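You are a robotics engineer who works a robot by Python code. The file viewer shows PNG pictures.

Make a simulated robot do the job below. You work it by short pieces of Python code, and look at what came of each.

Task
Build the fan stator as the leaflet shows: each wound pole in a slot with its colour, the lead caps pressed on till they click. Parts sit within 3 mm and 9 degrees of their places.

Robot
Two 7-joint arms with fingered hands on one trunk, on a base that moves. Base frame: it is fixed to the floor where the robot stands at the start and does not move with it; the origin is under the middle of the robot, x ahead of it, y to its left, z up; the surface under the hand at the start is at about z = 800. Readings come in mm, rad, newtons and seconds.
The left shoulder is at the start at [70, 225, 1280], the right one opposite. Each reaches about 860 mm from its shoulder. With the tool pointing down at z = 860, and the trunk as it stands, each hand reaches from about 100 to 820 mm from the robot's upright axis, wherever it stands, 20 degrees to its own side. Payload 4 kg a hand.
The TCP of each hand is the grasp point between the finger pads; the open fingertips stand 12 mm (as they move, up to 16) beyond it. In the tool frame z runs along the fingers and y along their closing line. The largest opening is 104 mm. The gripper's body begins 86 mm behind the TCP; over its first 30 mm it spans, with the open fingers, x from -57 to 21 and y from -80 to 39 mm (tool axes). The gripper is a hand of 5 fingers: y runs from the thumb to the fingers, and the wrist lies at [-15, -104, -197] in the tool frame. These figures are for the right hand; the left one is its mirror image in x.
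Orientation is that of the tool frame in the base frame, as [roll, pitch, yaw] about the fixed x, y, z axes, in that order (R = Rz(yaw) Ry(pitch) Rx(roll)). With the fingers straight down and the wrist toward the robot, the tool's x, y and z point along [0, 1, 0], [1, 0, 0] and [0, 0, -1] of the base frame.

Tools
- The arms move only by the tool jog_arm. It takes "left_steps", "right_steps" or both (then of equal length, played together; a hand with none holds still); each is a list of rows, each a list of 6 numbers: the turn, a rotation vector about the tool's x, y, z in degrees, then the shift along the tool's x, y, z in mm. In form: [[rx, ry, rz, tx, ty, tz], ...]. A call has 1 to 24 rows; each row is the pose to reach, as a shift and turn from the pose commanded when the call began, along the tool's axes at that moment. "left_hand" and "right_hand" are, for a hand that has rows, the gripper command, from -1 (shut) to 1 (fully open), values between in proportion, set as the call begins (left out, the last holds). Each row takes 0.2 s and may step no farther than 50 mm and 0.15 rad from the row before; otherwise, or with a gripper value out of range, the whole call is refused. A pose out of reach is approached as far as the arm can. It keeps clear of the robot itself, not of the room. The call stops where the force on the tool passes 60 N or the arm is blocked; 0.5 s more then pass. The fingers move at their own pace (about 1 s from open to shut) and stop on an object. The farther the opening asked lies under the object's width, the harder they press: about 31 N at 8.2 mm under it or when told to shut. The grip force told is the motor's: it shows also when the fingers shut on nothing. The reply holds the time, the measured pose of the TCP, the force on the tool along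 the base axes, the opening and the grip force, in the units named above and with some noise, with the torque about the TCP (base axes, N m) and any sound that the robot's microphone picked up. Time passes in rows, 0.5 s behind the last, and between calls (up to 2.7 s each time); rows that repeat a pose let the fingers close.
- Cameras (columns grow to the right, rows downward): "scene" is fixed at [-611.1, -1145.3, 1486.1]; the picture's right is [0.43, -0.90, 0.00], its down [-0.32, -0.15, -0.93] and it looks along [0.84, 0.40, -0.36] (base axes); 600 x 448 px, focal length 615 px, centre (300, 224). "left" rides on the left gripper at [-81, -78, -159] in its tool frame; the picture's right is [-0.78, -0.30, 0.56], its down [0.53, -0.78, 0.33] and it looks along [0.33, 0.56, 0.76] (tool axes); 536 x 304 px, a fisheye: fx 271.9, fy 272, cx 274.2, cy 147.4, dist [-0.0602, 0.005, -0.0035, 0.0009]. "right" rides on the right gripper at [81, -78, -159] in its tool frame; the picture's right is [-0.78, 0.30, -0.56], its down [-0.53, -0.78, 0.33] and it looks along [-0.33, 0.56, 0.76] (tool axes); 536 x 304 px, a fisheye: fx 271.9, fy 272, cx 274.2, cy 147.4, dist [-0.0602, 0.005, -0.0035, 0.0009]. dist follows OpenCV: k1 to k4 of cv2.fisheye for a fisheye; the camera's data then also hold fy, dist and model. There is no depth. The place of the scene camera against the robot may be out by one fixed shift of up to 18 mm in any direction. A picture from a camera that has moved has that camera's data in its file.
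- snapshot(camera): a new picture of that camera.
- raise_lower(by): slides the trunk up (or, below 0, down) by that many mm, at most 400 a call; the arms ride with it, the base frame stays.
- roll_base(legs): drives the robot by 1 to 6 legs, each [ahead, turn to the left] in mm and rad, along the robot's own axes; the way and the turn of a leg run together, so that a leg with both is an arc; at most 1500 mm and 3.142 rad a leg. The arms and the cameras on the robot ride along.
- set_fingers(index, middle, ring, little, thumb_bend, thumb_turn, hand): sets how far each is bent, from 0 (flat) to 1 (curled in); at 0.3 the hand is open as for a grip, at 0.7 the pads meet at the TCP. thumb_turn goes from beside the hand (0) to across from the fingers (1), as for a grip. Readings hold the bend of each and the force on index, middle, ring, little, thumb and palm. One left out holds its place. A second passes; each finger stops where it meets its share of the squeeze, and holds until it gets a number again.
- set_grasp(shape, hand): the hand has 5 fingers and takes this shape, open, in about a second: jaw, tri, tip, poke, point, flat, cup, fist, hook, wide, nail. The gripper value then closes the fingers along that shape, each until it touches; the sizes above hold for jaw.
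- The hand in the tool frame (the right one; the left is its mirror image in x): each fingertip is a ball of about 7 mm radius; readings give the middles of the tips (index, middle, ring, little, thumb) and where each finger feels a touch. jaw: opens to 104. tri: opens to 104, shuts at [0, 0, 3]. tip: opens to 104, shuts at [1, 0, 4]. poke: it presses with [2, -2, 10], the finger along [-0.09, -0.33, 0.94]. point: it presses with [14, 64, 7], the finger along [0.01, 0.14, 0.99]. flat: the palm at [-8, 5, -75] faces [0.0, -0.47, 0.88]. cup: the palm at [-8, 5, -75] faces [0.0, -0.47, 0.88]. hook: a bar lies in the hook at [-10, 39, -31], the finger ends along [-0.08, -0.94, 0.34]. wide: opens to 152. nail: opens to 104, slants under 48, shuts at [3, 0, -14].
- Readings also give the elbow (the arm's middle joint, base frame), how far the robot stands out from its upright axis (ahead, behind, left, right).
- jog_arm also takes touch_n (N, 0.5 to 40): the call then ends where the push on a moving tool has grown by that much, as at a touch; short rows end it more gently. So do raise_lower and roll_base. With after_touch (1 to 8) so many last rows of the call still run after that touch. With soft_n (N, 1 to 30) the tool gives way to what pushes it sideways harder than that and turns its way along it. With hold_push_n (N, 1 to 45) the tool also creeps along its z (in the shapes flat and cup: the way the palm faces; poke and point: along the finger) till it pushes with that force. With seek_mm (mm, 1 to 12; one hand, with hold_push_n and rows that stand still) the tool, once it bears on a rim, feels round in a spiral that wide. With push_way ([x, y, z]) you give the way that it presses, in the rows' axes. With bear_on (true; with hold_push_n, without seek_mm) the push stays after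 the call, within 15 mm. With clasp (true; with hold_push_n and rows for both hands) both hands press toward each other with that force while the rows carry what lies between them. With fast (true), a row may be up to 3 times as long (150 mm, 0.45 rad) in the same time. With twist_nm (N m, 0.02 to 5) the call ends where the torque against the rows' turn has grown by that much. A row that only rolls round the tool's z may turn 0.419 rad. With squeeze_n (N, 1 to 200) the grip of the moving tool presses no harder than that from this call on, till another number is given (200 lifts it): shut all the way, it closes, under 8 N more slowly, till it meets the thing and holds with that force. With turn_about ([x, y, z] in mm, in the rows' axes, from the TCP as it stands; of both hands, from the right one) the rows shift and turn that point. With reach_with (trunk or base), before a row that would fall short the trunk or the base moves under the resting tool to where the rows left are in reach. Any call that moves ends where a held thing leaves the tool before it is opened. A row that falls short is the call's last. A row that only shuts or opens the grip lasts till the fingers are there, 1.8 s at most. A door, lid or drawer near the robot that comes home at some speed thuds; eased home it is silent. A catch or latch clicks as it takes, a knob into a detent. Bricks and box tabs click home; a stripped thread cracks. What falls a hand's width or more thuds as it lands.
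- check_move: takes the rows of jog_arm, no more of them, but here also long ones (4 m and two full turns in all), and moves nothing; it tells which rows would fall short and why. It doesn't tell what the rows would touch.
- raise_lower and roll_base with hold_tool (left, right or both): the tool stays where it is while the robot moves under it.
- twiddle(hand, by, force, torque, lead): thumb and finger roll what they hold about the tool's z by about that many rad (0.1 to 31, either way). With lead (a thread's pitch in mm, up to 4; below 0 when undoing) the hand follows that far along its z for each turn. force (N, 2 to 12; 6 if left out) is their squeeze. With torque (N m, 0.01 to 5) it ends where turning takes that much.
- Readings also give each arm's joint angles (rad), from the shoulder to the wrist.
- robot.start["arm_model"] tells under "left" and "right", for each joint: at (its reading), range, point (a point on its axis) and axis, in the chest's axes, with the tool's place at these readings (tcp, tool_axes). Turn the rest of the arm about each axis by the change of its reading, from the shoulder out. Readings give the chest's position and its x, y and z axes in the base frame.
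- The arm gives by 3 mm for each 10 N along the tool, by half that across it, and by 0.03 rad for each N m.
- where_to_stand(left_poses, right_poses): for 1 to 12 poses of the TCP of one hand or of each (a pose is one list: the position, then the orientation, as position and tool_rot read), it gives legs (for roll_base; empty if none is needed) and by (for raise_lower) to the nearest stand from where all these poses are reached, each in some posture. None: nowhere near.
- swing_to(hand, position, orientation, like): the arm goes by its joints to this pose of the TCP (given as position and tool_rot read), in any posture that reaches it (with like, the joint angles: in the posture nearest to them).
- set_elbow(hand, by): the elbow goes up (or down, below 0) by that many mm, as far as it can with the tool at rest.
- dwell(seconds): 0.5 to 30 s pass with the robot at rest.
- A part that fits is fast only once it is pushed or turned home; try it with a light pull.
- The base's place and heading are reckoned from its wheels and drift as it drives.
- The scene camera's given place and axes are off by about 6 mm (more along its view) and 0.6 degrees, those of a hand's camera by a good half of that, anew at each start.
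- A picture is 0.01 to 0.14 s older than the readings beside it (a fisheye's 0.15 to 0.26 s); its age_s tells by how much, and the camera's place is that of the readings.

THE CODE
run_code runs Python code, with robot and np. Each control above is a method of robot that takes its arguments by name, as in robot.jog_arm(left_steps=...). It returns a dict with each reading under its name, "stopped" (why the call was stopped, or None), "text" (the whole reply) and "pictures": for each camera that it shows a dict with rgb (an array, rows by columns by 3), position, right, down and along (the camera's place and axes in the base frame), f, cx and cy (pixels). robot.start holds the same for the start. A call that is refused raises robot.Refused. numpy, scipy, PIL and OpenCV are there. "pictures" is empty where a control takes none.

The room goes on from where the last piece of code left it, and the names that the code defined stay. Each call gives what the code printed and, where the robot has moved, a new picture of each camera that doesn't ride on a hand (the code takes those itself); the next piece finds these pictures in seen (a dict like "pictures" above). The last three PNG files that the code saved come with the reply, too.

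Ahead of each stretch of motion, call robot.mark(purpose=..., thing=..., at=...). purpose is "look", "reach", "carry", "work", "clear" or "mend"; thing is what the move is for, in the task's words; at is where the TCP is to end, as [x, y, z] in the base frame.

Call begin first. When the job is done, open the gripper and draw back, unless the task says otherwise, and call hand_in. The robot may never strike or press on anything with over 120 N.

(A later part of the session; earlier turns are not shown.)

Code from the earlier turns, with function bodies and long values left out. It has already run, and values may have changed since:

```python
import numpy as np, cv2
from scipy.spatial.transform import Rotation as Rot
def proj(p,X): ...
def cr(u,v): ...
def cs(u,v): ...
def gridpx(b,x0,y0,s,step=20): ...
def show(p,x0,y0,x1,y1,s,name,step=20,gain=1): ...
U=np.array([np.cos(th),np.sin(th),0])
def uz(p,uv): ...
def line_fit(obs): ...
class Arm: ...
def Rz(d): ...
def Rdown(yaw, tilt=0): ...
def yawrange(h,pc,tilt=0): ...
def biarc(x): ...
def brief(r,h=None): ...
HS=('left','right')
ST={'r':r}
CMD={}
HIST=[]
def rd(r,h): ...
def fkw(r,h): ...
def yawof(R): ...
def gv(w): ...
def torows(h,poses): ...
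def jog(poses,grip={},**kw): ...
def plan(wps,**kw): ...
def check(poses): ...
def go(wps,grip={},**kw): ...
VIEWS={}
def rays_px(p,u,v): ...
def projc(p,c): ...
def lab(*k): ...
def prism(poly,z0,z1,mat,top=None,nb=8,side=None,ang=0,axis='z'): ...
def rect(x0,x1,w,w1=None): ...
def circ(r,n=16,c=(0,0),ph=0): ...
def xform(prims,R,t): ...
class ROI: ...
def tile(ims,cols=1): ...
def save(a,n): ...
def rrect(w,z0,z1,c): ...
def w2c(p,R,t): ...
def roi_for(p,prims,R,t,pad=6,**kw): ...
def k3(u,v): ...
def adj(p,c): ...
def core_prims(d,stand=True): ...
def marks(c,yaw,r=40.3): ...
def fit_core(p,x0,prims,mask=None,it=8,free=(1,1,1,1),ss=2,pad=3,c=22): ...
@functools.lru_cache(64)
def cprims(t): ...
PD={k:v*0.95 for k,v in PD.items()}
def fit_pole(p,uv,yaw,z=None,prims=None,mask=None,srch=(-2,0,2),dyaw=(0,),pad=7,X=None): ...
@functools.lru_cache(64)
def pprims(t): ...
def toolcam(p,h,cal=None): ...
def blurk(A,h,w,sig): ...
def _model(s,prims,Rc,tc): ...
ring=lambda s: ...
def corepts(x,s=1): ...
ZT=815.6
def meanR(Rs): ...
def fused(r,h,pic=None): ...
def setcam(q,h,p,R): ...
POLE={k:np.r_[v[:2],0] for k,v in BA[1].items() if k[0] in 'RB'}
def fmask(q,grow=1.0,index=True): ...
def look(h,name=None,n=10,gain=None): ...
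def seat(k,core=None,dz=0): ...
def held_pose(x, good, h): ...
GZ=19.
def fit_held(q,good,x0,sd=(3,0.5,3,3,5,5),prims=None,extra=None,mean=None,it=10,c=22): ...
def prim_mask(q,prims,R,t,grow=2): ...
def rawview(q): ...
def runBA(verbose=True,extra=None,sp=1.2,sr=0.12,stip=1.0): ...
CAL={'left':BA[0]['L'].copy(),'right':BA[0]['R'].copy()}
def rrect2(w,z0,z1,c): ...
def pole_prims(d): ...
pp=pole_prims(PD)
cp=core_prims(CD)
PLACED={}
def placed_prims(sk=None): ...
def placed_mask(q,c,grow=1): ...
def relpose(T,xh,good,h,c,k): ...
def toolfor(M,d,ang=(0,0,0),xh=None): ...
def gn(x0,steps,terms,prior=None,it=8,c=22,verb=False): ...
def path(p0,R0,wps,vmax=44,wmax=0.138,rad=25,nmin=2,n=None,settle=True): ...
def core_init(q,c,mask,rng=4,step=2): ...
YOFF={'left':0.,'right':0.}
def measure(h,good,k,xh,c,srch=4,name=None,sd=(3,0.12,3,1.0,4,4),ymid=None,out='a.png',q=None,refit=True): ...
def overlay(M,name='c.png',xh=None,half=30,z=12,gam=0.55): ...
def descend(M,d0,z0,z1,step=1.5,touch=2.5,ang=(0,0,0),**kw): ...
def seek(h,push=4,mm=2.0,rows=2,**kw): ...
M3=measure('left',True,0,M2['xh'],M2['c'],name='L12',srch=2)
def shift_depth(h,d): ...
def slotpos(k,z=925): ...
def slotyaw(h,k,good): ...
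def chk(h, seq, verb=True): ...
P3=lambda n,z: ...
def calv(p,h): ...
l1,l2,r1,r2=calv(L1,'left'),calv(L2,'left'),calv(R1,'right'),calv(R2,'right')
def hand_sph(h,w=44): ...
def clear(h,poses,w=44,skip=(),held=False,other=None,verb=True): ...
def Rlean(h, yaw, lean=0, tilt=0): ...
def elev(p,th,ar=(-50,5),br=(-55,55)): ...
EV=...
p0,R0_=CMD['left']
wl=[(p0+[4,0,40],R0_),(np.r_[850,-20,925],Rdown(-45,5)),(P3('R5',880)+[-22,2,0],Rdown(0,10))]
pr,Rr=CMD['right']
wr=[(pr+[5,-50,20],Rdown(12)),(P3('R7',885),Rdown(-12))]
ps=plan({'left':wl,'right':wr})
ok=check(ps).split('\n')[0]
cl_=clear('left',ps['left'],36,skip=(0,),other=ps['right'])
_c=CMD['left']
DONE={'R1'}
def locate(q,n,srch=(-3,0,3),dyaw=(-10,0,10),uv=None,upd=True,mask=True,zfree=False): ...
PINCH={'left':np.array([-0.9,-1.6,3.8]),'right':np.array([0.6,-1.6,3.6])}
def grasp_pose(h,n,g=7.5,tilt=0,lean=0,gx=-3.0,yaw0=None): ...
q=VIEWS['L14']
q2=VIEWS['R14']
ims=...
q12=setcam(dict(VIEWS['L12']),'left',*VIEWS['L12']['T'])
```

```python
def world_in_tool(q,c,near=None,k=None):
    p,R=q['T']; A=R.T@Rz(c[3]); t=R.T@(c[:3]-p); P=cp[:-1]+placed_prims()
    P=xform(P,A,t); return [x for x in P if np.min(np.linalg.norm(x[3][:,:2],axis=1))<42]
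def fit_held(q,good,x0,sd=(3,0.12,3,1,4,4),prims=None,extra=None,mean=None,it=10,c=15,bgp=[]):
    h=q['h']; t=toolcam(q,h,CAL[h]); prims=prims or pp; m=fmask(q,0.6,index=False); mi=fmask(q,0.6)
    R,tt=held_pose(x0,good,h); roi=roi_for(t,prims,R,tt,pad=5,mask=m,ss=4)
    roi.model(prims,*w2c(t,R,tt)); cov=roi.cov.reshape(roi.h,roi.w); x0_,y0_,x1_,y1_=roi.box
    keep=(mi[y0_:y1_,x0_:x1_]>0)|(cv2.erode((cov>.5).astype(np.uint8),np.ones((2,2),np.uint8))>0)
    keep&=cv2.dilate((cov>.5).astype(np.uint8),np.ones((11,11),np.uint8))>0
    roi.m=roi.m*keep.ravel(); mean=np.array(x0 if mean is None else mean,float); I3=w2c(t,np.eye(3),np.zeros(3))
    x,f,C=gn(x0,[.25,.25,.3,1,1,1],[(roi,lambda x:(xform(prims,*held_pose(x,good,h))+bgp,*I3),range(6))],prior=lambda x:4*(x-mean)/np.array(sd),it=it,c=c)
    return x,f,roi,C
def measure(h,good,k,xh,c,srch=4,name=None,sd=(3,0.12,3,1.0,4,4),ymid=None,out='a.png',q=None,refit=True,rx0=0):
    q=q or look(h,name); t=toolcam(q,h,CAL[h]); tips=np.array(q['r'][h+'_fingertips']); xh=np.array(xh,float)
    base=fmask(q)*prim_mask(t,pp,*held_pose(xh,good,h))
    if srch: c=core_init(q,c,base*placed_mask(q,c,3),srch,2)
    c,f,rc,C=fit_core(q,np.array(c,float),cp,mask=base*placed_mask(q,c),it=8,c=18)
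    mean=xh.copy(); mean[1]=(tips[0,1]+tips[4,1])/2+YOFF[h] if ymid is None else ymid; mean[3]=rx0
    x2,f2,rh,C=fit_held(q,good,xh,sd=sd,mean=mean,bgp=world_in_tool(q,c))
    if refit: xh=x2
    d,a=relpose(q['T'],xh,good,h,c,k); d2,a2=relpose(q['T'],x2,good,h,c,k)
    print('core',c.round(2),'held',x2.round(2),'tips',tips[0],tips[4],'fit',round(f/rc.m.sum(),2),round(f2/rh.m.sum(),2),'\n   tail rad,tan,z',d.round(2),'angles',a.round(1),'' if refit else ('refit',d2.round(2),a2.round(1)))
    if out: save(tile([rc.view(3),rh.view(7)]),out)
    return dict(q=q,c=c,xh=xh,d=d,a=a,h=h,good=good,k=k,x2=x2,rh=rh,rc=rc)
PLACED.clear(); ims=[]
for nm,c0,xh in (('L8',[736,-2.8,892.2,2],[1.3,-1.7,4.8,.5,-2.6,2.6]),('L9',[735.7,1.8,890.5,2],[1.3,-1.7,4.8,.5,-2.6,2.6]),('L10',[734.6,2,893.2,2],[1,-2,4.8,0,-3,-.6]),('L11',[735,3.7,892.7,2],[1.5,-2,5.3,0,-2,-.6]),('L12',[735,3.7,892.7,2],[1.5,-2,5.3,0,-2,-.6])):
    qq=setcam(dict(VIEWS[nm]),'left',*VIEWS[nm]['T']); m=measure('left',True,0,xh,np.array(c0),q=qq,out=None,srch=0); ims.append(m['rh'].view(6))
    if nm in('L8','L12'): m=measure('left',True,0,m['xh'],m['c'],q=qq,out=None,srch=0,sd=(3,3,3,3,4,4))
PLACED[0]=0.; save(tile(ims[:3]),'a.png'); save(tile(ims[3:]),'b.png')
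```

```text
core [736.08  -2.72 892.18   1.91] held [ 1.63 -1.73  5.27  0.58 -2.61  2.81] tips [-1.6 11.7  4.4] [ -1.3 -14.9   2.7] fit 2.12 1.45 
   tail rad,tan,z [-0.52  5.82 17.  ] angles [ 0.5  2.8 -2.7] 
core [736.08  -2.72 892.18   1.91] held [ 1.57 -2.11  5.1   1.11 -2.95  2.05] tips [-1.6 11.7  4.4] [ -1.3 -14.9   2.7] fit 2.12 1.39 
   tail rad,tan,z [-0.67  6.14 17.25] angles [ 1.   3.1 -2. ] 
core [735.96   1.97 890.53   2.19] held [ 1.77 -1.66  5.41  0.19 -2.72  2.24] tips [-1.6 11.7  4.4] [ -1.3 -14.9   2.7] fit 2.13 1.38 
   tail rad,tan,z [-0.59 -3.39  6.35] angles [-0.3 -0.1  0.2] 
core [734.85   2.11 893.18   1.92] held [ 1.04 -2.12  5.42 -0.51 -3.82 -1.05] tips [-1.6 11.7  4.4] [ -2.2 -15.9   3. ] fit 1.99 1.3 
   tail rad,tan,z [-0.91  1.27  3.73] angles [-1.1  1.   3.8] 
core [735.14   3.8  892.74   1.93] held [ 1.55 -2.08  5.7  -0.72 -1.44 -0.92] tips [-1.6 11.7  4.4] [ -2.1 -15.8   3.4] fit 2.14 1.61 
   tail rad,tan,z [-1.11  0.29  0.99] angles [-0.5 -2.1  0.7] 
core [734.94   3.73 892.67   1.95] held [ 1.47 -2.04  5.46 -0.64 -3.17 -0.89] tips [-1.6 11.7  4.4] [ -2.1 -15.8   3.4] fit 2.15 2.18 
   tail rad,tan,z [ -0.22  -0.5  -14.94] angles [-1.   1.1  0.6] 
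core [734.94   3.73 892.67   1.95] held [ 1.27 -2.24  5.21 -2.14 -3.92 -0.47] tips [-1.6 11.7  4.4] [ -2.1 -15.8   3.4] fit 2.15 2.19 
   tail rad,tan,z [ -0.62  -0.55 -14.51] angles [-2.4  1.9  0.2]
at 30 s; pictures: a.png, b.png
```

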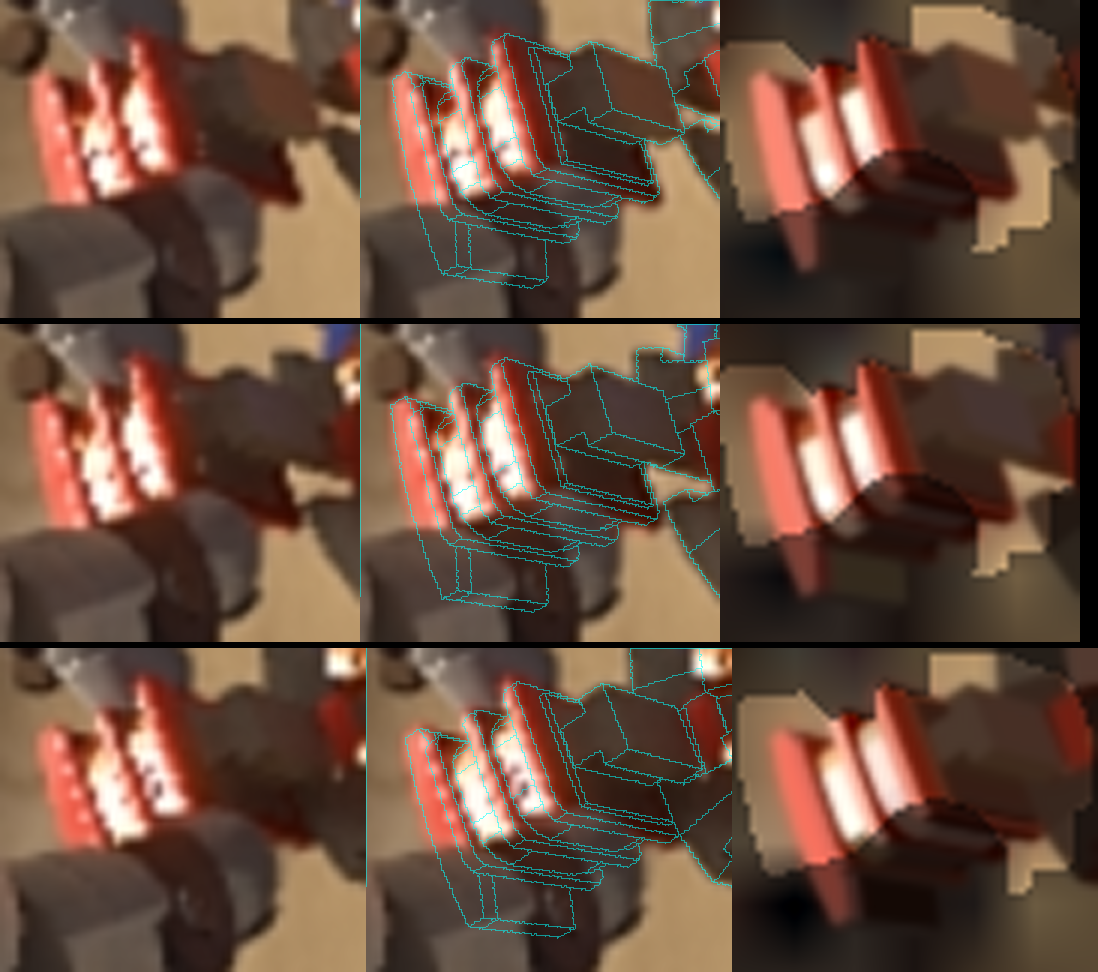

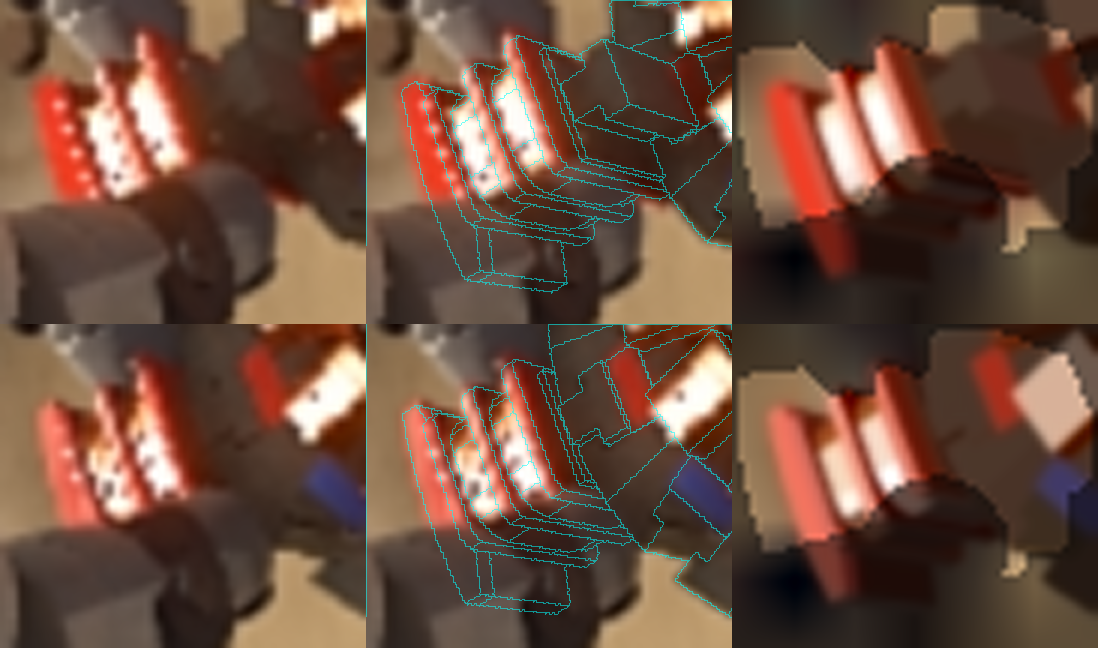

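```python
CORE=np.array([734.8,3.0,892.9,1.95])
def jog(poses,grip={},**kw):
    a={}
    for h in poses:
        a[h+'_steps']=torows(h,poses[h])
        if grip.get(h) is not None: a[h+'_hand']=grip[h]
    r=robot.jog_arm(**a,**kw); ST['r']=r
    for h in poses:
        pm,Rm,_=fused(r,h); p,R=poses[h][-1]
        free=r['stopped'] is None and not any(k in kw for k in('hold_push_n','soft_n','seek_mm')) and np.linalg.norm(pm-p)<7
        CMD[h]=(p.copy(),R.copy()) if free else (pm,Rm)
        HIST.append((h,p.copy(),R.copy(),pm,Rm,None,free,r))
        print(h[0].upper(),'at',pm.round(1),'d',(pm-p).round(1),'dR',Rot.from_matrix(Rm@R.T).as_rotvec(degrees=True).round(2),'F',r.get(h+'_mean force',r[h+'_contact_force']),'w',r[h+'_width'],'g',r[h+'_grip_force'])
    ex={k:v for k,v in r.items() if k not in robot.start and not any(s in k for s in('joints allow','_touch','mean force','stopped in'))}
    print('  t',r['time'],'stop',r['stopped'] and r['stopped'][:110],'chest z',r['chest position'][2],ex if ex else '')
    return r
def in_pinch(q,n):
    h=q['h']; p,R=q['T']; x=POLE[n]; P=p+R@PINCH[h]; d=Rz(x[2]).T@(P-np.r_[x[:2],ZT]); 
    print('  pinch at pole x %.1f y %.1f, %.1f under its top; yaw off %.1f'%(d[0],d[1],PD['H']-d[2],(yawof(R)-x[2]+(90 if h=='left' else -90)+180)%360-180)); return d
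gl=grasp_pose('left','R5',tilt=10); gr=grasp_pose('right','R7',g=7)
w={'left':[(gl[0]+[-2,0,19],gl[1]),gl],'right':[(gr[0]+[0,0,22],gr[1]),gr]}
ps=plan(w,vmax=16,rad=6); ok=check(ps).split('\n')[0]; print(len(ps['left']),ok); clear('left',ps['left'],36,skip=('R5',)); clear('right',ps['right'],38,skip=('R7',))
robot.mark(purpose='reach',thing='red wound pole',at=gl[0].round(1).tolist())
r=jog(ps,grip={'right':gv(38)},touch_n=6)
q=look('left','L15'); q2=look('right','R15')
ims=[locate(q,'R5',srch=(-2,0,2),dyaw=(0,),zfree=True),locate(q2,'R7',srch=(-2,0,2),dyaw=(0,),zfree=True)]; in_pinch(q,'R5'); in_pinch(q2,'R7')
save(tile([i.view(7) for i in ims]),'a.png')
```

```text
6 every row is in reach
left clearance {'table': (8.2, 5, 15), 'sill': (17.9, 2, 4)}
right clearance {'table': (12.0, 5, 0)}
L at [963.  -63.3 837.4] d [ 0.8 -1.3 -0.7] dR [-0.25  0.31  0.24] F [-0.1, 0.6, 0.5] w 36.0 g 0.1
R at [ 822.6 -409.4  836.6] d [-1.1 -0.  -1.5] dR [ 0.13  0.28 -0.18] F [0.7, 0.4, -0.6] w 37.6 g 0.1
  t 32.8 stop None chest z 1159.3 
R5 [960.5 -60.4  88. ] moved [-0.9 -0.5  1.6] fit 0.22   free z: [960.5 -60.4  88.  815.6]
R7 [ 820.9 -412.1 -102.1] moved [-0.8 -0.7 -0.4] fit 0.3   free z: [ 820.9 -412.1 -102.1  815.6]
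  pinch at pole x -2.9 y -1.1, 7.7 under its top; yaw off -1.4
  pinch at pole x -3.8 y 0.3, 7.4 under its top; yaw off 0.3
at 33 s; pictures: scene, a.png
```

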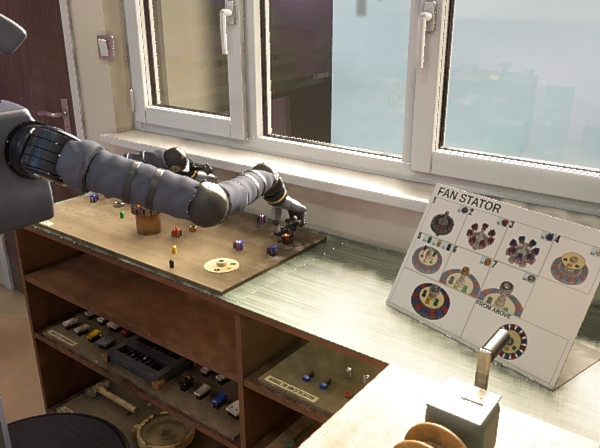

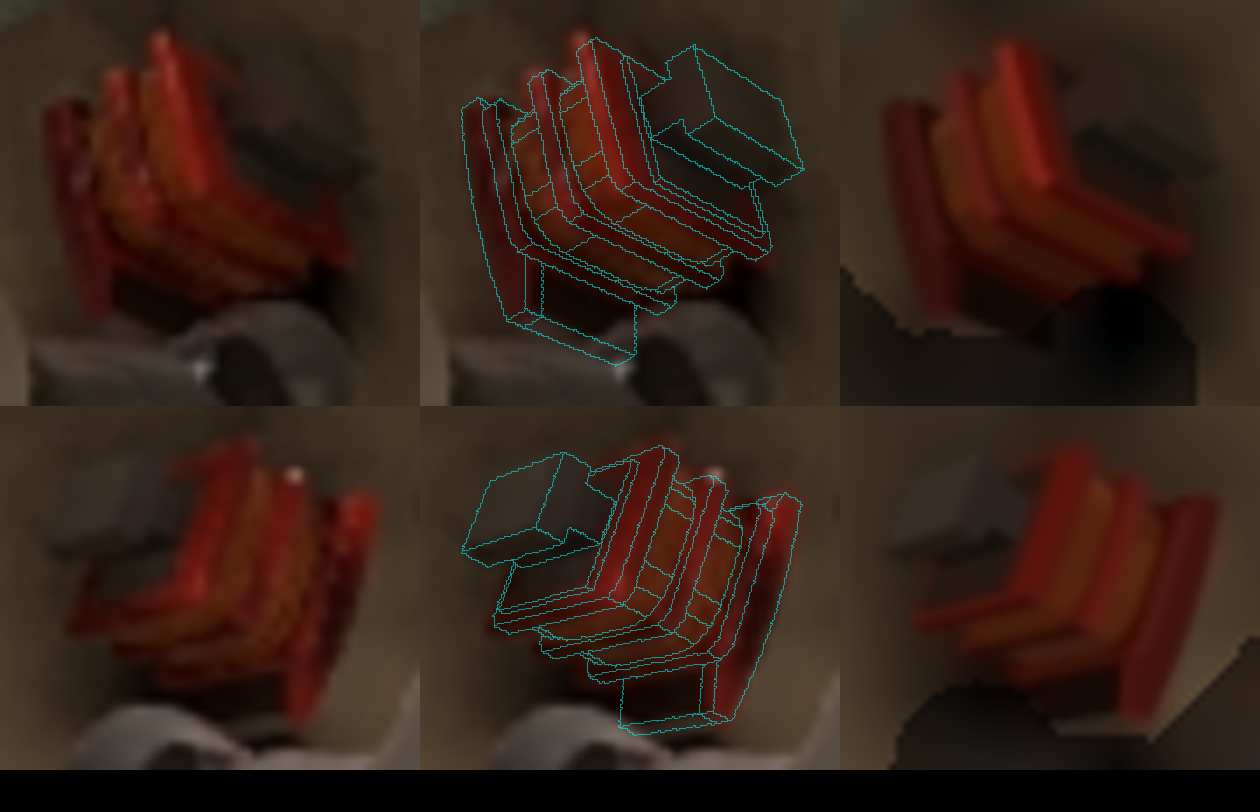

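```python
HELD={}
def held_from_world(q,n,good=True):
    h=q['h']; p,R=q['T']; x=POLE[n]; Rt=R.T@Rz(x[2]); R0,_=held_pose(np.zeros(6),good,h)
    return np.r_[R.T@(np.r_[x[:2],ZT+GZ]-p),Rot.from_matrix(Rt@R0.T).as_rotvec(degrees=True)]
HELD['left']=held_from_world(VIEWS['L15'],'R5'); HELD['right']=held_from_world(VIEWS['R15'],'R7'); print(HELD)
robot.mark(purpose='reach',thing='red wound pole',at=CMD['left'][0].round(1).tolist())
r=jog({h:[CMD[h]] for h in HS},grip={'left':-1,'right':-1},squeeze_n=20)
for h in HS: print(r[h+'_fingertips'][0],r[h+'_fingertips'][4],r[h+'_touch'])
DONE|={'R5','R7'}
def hoverpose(h,k,z,xh=None):
    return toolfor(dict(c=CORE,k=k,h=h,good=True,xh=HELD[h] if xh is None else xh),np.array([0,0,z]))
p0,R0_=CMD['left']; hv=hoverpose('left',2,14)
w={'left':[(p0+[-6,0,16],R0_),(p0+[-50,10,50],R0_),(hv[0]+[45,0,22],hv[1]),(hv[0]+[0,0,14],hv[1]),hv]}
ps=plan(w,rad=14); ok=check(ps).split('\n')[0]; print(len(ps['left']),ok); c_=clear('left',ps['left'],14,held=True)
if ok.startswith('every') and r['left_width']>10 and c_['sill'][0]>10:
    robot.mark(purpose='carry',thing='red wound pole',at=hv[0].round(1).tolist())
    r=jog(ps)
    M=measure('left',True,2,HELD['left'],CORE,name='L16',sd=(3,.12,3,4,4,4),rx0=HELD['left'][3])
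```

```text
{'left': array([ 1.95050277, -2.61708913,  2.82291458,  9.83895323,  0.26529261, -1.3848972 ]), 'right': array([-3.1499422 , -1.88263434,  3.13044498, -0.20312586, -0.05075065,  0.30454525])}
L at [963.  -63.  837.3] d [ 0.4 -0.5 -0.5] dR [-0.04  0.15  0.17] F [0.02, -0.11, -0.09] w 15.5 g 20.0
R at [ 822.5 -409.4  836.7] d [-0.9  0.1 -1.1] dR [ 0.03  0.04 -0.07] F [-0.17, 0.3, 0.08] w 13.8 g 20.0
  t 34.5 stop None chest z 1159.3 
[-1.1, 12.5, 2.4] [-0.2, -15.5, 3.5] [[-1.2, 9.5, 2.9], None, None, None, [-0.1, -9.9, 3.5]]
[0.2, 14.1, 3.6] [0.5, -14.3, 2.5] [[-0.1, 10.9, 4.4], None, None, None, [0.0, -9.2, 3.4]]
10 every row is in reach
left clearance {'core': (3.6, 9, 24), 'table': (9.7, 0, 26), 'k0': (20.6, 9, 24)}
L at [768.3  45.6 922.6] d [ 0.2  1.3 -1.8] dR [ 0.02 -0.31  0.14] F [-0.6, 0.1, -1.0] w 15.0 g 20.2
  t 36.9 stop None chest z 1160.0 
core [734.64   3.02 892.75   1.83] held [ 3.3  -1.58  4.17  9.27 -0.38  0.01] tips [-1.1 12.5  2.4] [ -0.2 -15.5   3.5] fit 3.66 1.78 
   tail rad,tan,z [ 1.62 -1.13 12.62] angles [-0.7  0.4 -1.2]
at 37 s; pictures: scene, a.png
```

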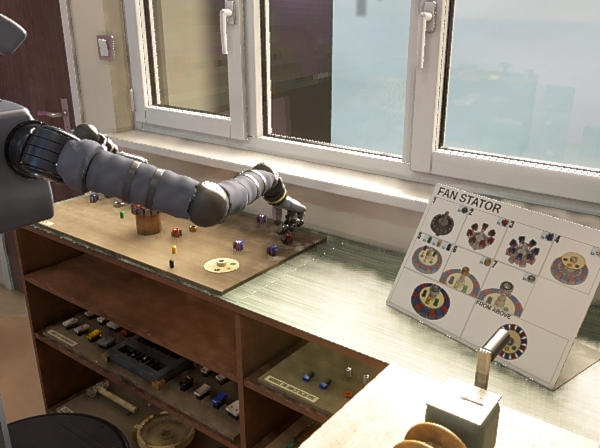

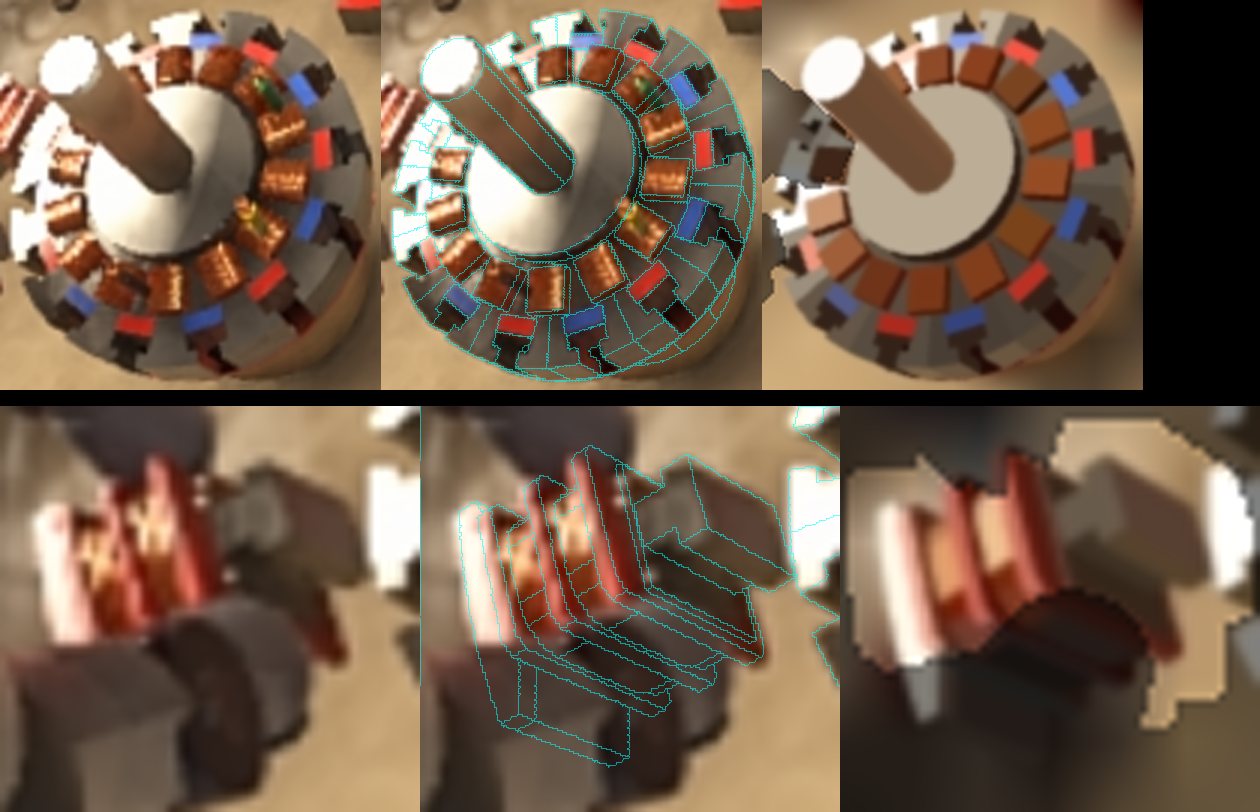

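```python
AIM={'left':np.array([0.1,-0.2]),'right':np.array([0.1,0.2])}
def insert(M,zs=(7,3.5,1.5,0.3,-0.9,-2.2,-4,-6.5,-9,-11.5,-13.5,-15,-16.2,-17),touch=3.0,aim=None):
    h=M['h']; a=AIM[h] if aim is None else aim
    ps=[toolfor(M,np.array([a[0],a[1],z])) for z in zs]; z0=CMD[h][0][2]-M['d'][2]
    robot.mark(purpose='carry',thing=('red' if M['k']%2==0 else 'blue')+' wound pole',at=ps[-1][0].round(1).tolist())
    r=jog({h:ps},touch_n=touch); z=CMD[h][0][2]-toolfor(M,np.zeros(3))[0][2]
    print('  tail z about %.1f'%z,'torque',r[h+'_ft_torque'],'tips',r[h+'_fingertips'][0],r[h+'_fingertips'][4]); return r,z
r,z=insert(M)
M2=measure('left',True,2,M['xh'],M['c'],name='L17',sd=(3,.12,3,2,4,4),rx0=M['xh'][3],srch=2)
overlay(M2)
```

```text
L at [766.5  44.7 912.3] d [ 0.   0.8 17.9] dR [-0.2   0.21 -0.17] F [-1.0, 0.5, 1.2] w 15.0 g 19.8
  t 38.7 stop stopped in row 6 (left hand): the force on the tool changed by as much as was asked; the commanded pose now li chest z 1160.0 
  tail z about 0.9 torque [0.0, 0.02, 0.0] tips [-1.1, 12.5, 2.4] [-0.2, -15.5, 3.5]
core [734.66   3.7  892.36   1.75] held [ 3.62 -1.63  4.23  8.82 -0.99  0.69] tips [-1.1 12.5  2.4] [ -0.2 -15.5   3.5] fit 3.18 2.63 
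   tail rad,tan,z [0.37 0.   1.4 ] angles [-0.4  0.8 -0.8]
at 39 s; pictures: scene, a.png, c.png
```

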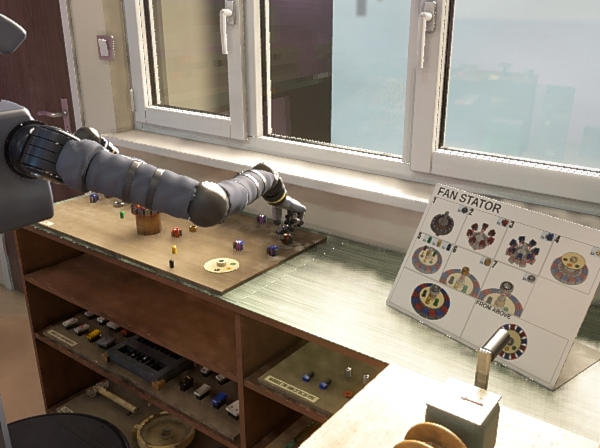

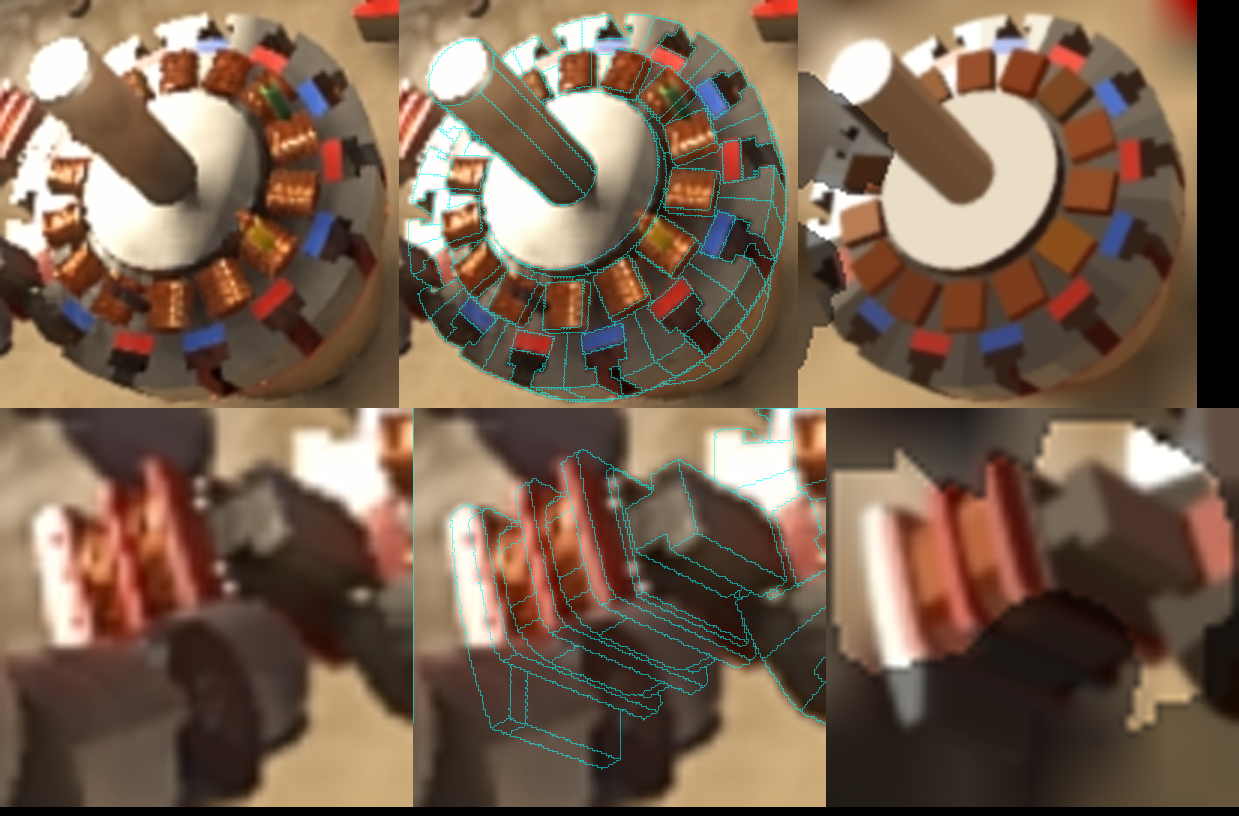

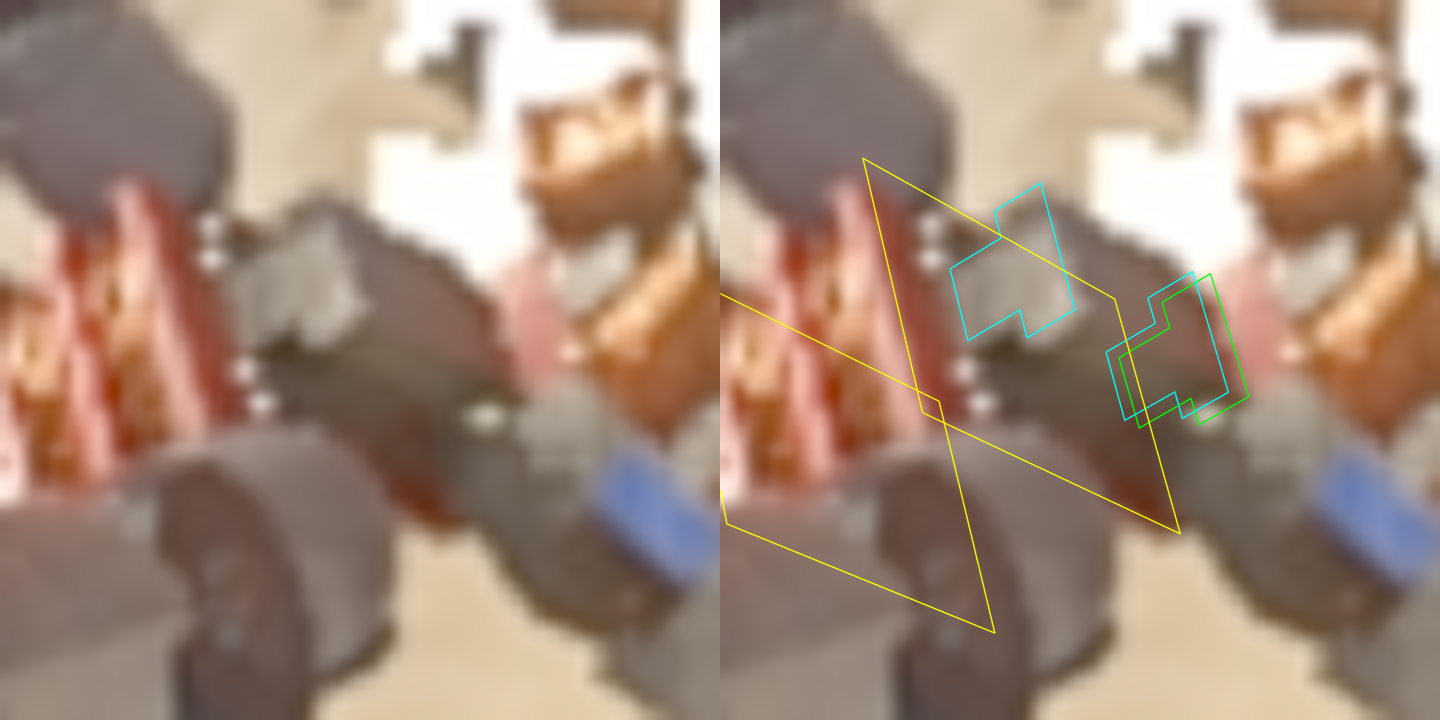

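```python
shift_depth('left',-1.5); CORE=np.array([734.1,3.6,893.9,1.9])
robot.mark(purpose='work',thing='red wound pole',at=(CMD['left'][0]-[0,0,16]).round(1).tolist())
def seek(h,push=4,mm=2.0,rows=2,**kw):
    p,R=CMD[h]; r=jog({h:[(p,R)]*rows},hold_push_n=push,seek_mm=mm,push_way=(R.T@[0,0,-1]).tolist(),**kw)
    print('  went',(CMD[h][0]-p).round(1),'torque',r[h+'_ft_torque'],'tips',r[h+'_fingertips'][0],r[h+'_fingertips'][4]); return r
r=seek('left',4,2)
M3=measure('left',True,2,M2['xh'],M2['c']+[-.6,.2,1.3,0],name='L18',sd=(3,.12,3,2,2,4),rx0=M['xh'][3],srch=2)
overlay(M3)
```

```text
L at [764.9  45.1 897.1] d [ -1.8   0.4 -15.2] dR [0.41 0.3  0.07] F [0.33, 0.62, 1.37] w 14.2 g 20.0
  t 48.3 stop stopped in row 2 (left hand): it sank and bears again, or is held from two sides; the commanded pose is now th chest z 1159.9 {'the left tool went since the first touch': [-1.5, 0.4, -15.6]}
  went [ -1.8   0.4 -15.2] torque [0.01, 0.02, 0.02] tips [-0.7, 14.6, 2.8] [-0.4, -14.0, 2.4]
core [734.08   3.89 893.82   1.87] held [ 4.32  0.25  5.24  7.64 -1.7  -0.1 ] tips [-0.7 14.6  2.8] [ -0.4 -14.    2.4] fit 2.66 2.46 
   tail rad,tan,z [  0.41  -1.38 -15.91] angles [-1.1  1.5 -0.2]
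at 48 s; pictures: scene, a.png, c.png
```

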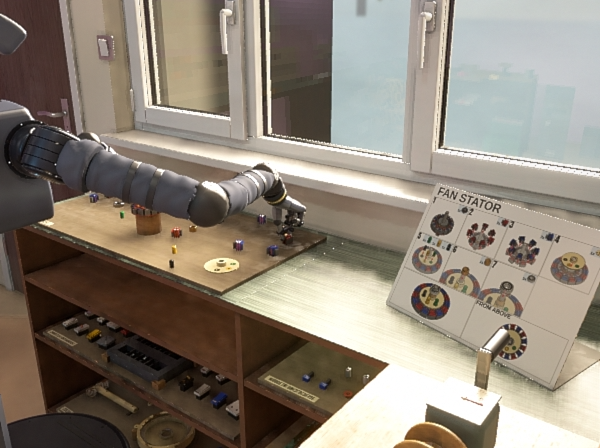

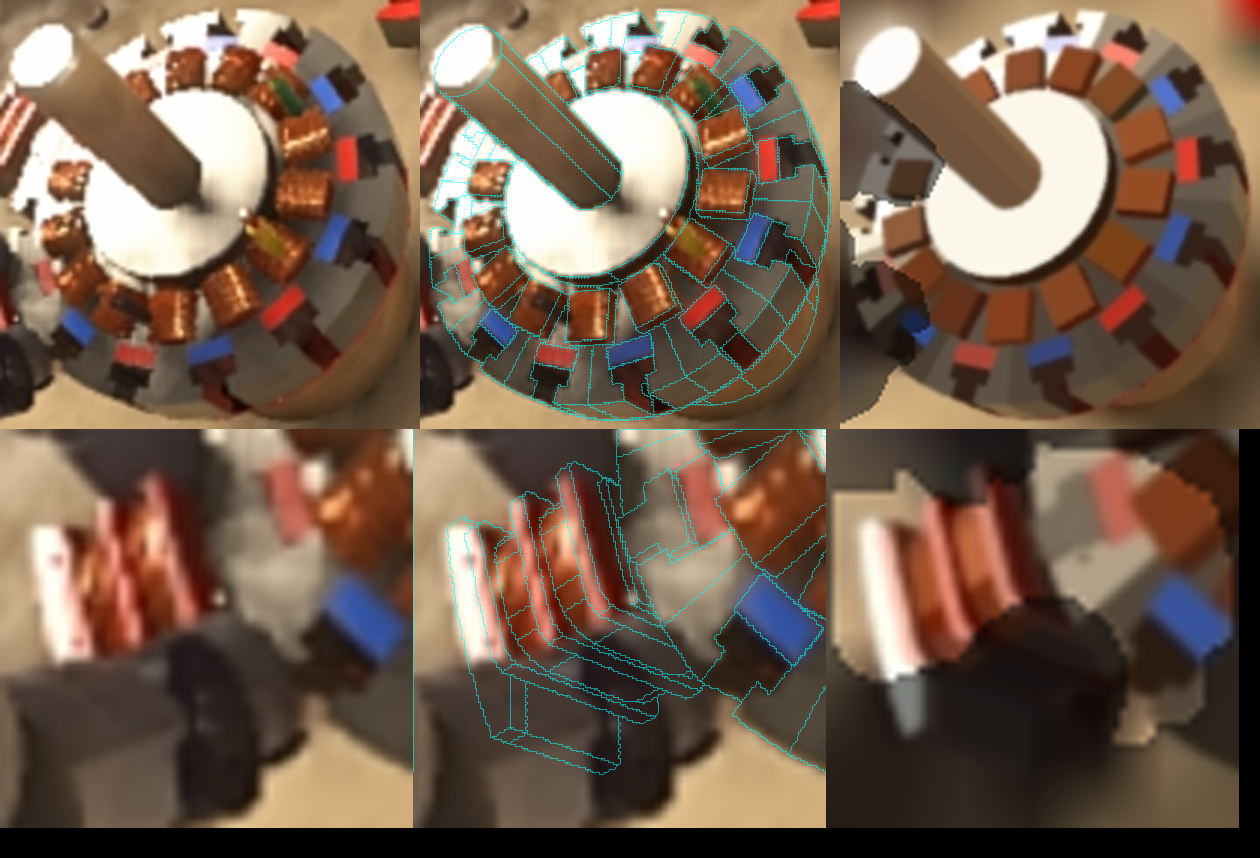

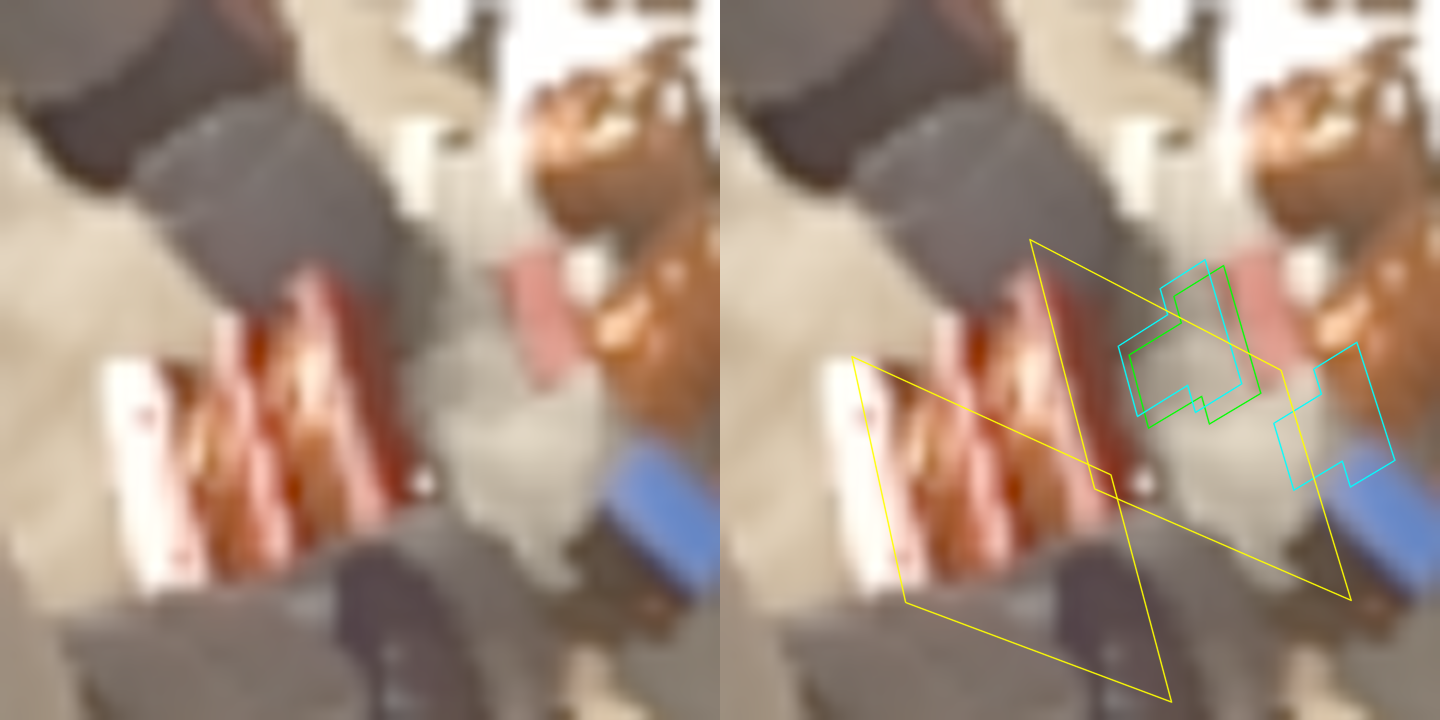

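```python
PLACED[2]=0.; AIM={'left':np.array([0.5,-0.9]),'right':np.array([0.4,0.7])}
def release(h,w=34,thing='red wound pole'):
    robot.mark(purpose='clear',thing=thing,at=(CMD[h][0]+[0,0,40]).round(1).tolist())
    return jog({h:[CMD[h]]},grip={h:gv(w)})
def hover_pick(h,n,up=42,back=0,**kw):
    p,R=grasp_pose(h,n,**kw); return p+[0,0,up]-back*U,R
def safe(ps,ws={},skip={},held={},lim=3):
    ok=check(ps).split('\n')[0]; print(len(next(iter(ps.values()))),'rows;',ok[:300]); good=ok.startswith('every')
    for h in ps:
        o='left' if h=='right' else 'right'; c=clear(h,ps[h],ws.get(h,14 if held.get(h) else 38),skip=skip.get(h,()),held=held.get(h,False),other=ps.get(o))
        good&=all(v[0]>(10 if k in('sill','other','wall') else lim) for k,v in c.items() if not(k=='core' and (v[2]>=24 or v[1]==0)))
    return good
def run(ps,grip={},**kw):
    n=len(next(iter(ps.values()))); k=int(np.ceil(n/24)); m=int(np.ceil(n/k))
    for i in range(0,n,m):
        r=jog({h:ps[h][i:i+m] for h in ps},grip if i==0 else {},**kw)
        if r['stopped']: break
    return r
p0,R0_=CMD['left']; hl=hover_pick('left','R2'); pr,Rr=CMD['right']; hv=hoverpose('right',8,14)
w={'left':[(p0+[2,3,36],R0_),(np.array([830,130,925.]),Rdown(5,4)),hl],'right':[(pr+[0,0,40],Rr),(np.array([700,-130,945.]),Rdown(-48)),(hv[0]+[-6,-12,16],hv[1]),hv]}
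ps=plan(w,rad=16)
if safe(ps,skip={'left':(2,)},held={'right':True}):
    release('left',36)
    robot.mark(purpose='carry',thing='red wound pole',at=hv[0].round(1).tolist())
    r=run(ps)
    M=measure('right',True,8,HELD['right'],CORE,name='R19',srch=6)
    q=look('left','L19'); save(locate(q,'R2').view(6),'b.png')
```

```text
14 rows; every row is in reach
left clearance {'core': (5.1, 0, 15), 'k0': (7.9, 0, 0)}
right clearance {'core': (4.3, 13, 26), 'lead': (5.0, 13, 26), 'table': (10.9, 0, 24)}
L at [765.3  45.  896.9] d [ 0.4 -0.1 -0. ] dR [-0.01 -0.03  0.03] F [0.25, 0.36, 0.33] w 37.0 g 0.1
  t 49.8 stop None chest z 1160.0 
L at [922.9 213.4 879.5] d [ 0.7 -3.4 -0.4] dR [-0.06 -0.12 -0.19] F [-0.4, 0.4, 0.4] w 37.3 g 0.0
R at [688.2 -22.6 926.3] d [-0.8 -0.5  1. ] dR [ 0.09 -0.3   0.03] F [0.5, 0.2, -0.3] w 13.1 g 20.2
  t 53.1 stop None chest z 1160.6 
core [734.12   3.79 895.27   1.84] held [-4.65  0.15  7.26  0.1   2.03 -2.65] tips [ 1.3 14.   3.9] [ -0.3 -13.6   3.3] fit 2.12 1.82 
   tail rad,tan,z [1.29 1.38 9.21] angles [-0.3  2.3  3. ] 
R2 [922.2 214.2 139. ] moved [ 2.7 -2.7 -0. ] fit 0.78
at 53 s; pictures: scene, a.png, b.png
```

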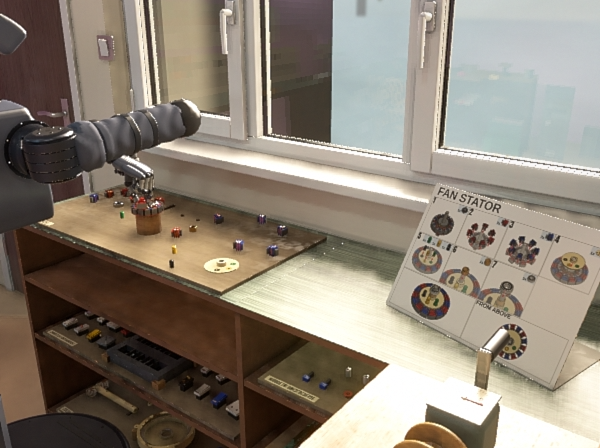

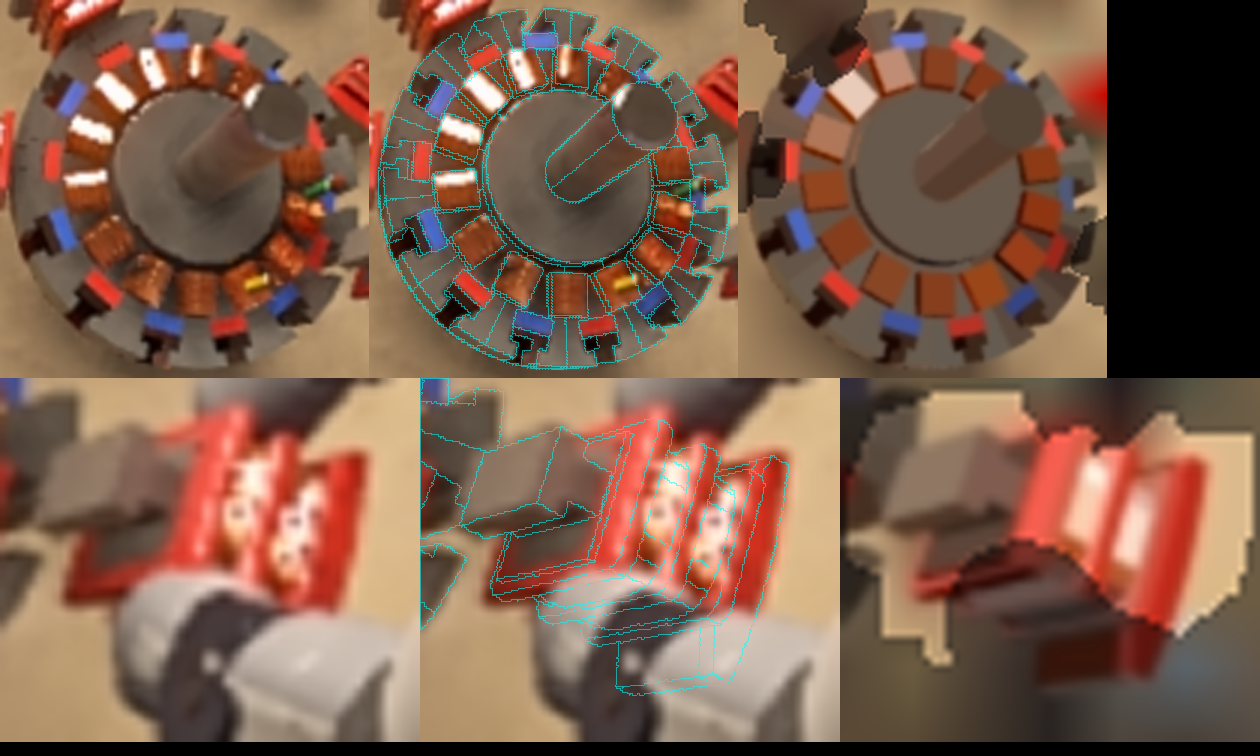

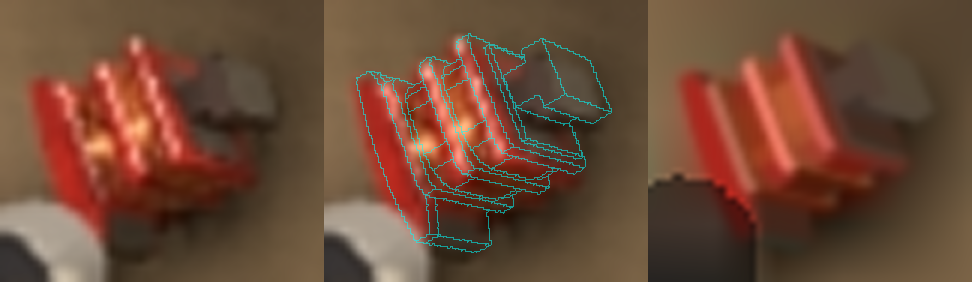

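```python
_=measure('right',True,8,M['xh'],M['c'],q=M['q'],srch=0,sd=(3,3,3,1,4,4),ymid=-1,out=None)
M=measure('right',True,8,M['xh']+[1.2,-1.15,-2.3,0,0,0],M['c'],q=M['q'],srch=0,ymid=-1.0,out=None)
def go_grasp(h,n,w=36,**kw):
    g=grasp_pose(h,n,**kw); ps=plan({h:[(g[0]+[0,0,20],g[1]),g]},vmax=16,rad=6)
    if not safe(ps,ws={h:w},skip={h:(n,)}): return None
    robot.mark(purpose='reach',thing=('red' if n[0]=='R' else 'blue')+' wound pole',at=g[0].round(1).tolist())
    r=jog(ps,grip={h:gv(w)} if abs(ST['r'][h+'_width']-w)>4 else {}); q=look(h,h[0].upper()+'g'+n)
    roi=locate(q,n,srch=(-2,0,2),dyaw=(0,)); d=in_pinch(q,n); HELD[h]=held_from_world(q,n); return roi,d
r,z=insert(M)
M2=measure('right',True,8,M['xh'],M['c'],name='R20',ymid=-1.0,srch=2)
overlay(M2)
```

```text
core [734.12   3.79 895.27   1.84] held [-2.55 -1.77  3.71  0.18  2.83 -2.78] tips [ 1.3 14.   3.9] [ -0.3 -13.6   3.3] fit 2.13 1.62 
   tail rad,tan,z [-0.98 -0.6  12.97] angles [-0.3  3.1  3.2] 
core [734.13   3.81 895.3    1.82] held [-3.33 -1.05  4.93  0.16  2.48 -2.96] tips [ 1.3 14.   3.9] [ -0.3 -13.6   3.3] fit 2.13 1.64 
   tail rad,tan,z [-0.11  0.12 11.63] angles [-0.3  2.7  3.4] 
R at [689.3 -22.4 918.9] d [ 0.3 -0.5 21.5] dR [-0.15  0.21  0.04] F [-0.2, 0.7, 0.3] w 13.2 g 19.9
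  t 54.4 stop stopped in row 4 (right hand): the force on the tool changed by as much as was asked; the commanded pose now l chest z 1160.6 
  tail z about 4.5 torque [0.02, -0.01, 0.03] tips [1.2, 13.2, 3.6] [2.4, -15.1, 3.2]
core [733.55   3.61 895.74   1.77] held [-2.19 -1.02  4.88  0.68  3.48  1.28] tips [ 1.2 13.2  3.6] [  2.4 -15.1   3.2] fit 2.31 1.98 
   tail rad,tan,z [-1.64  2.39  4.28] angles [-0.3  0.8 -4.1]
at 54 s; pictures: scene, a.png, c.png
```

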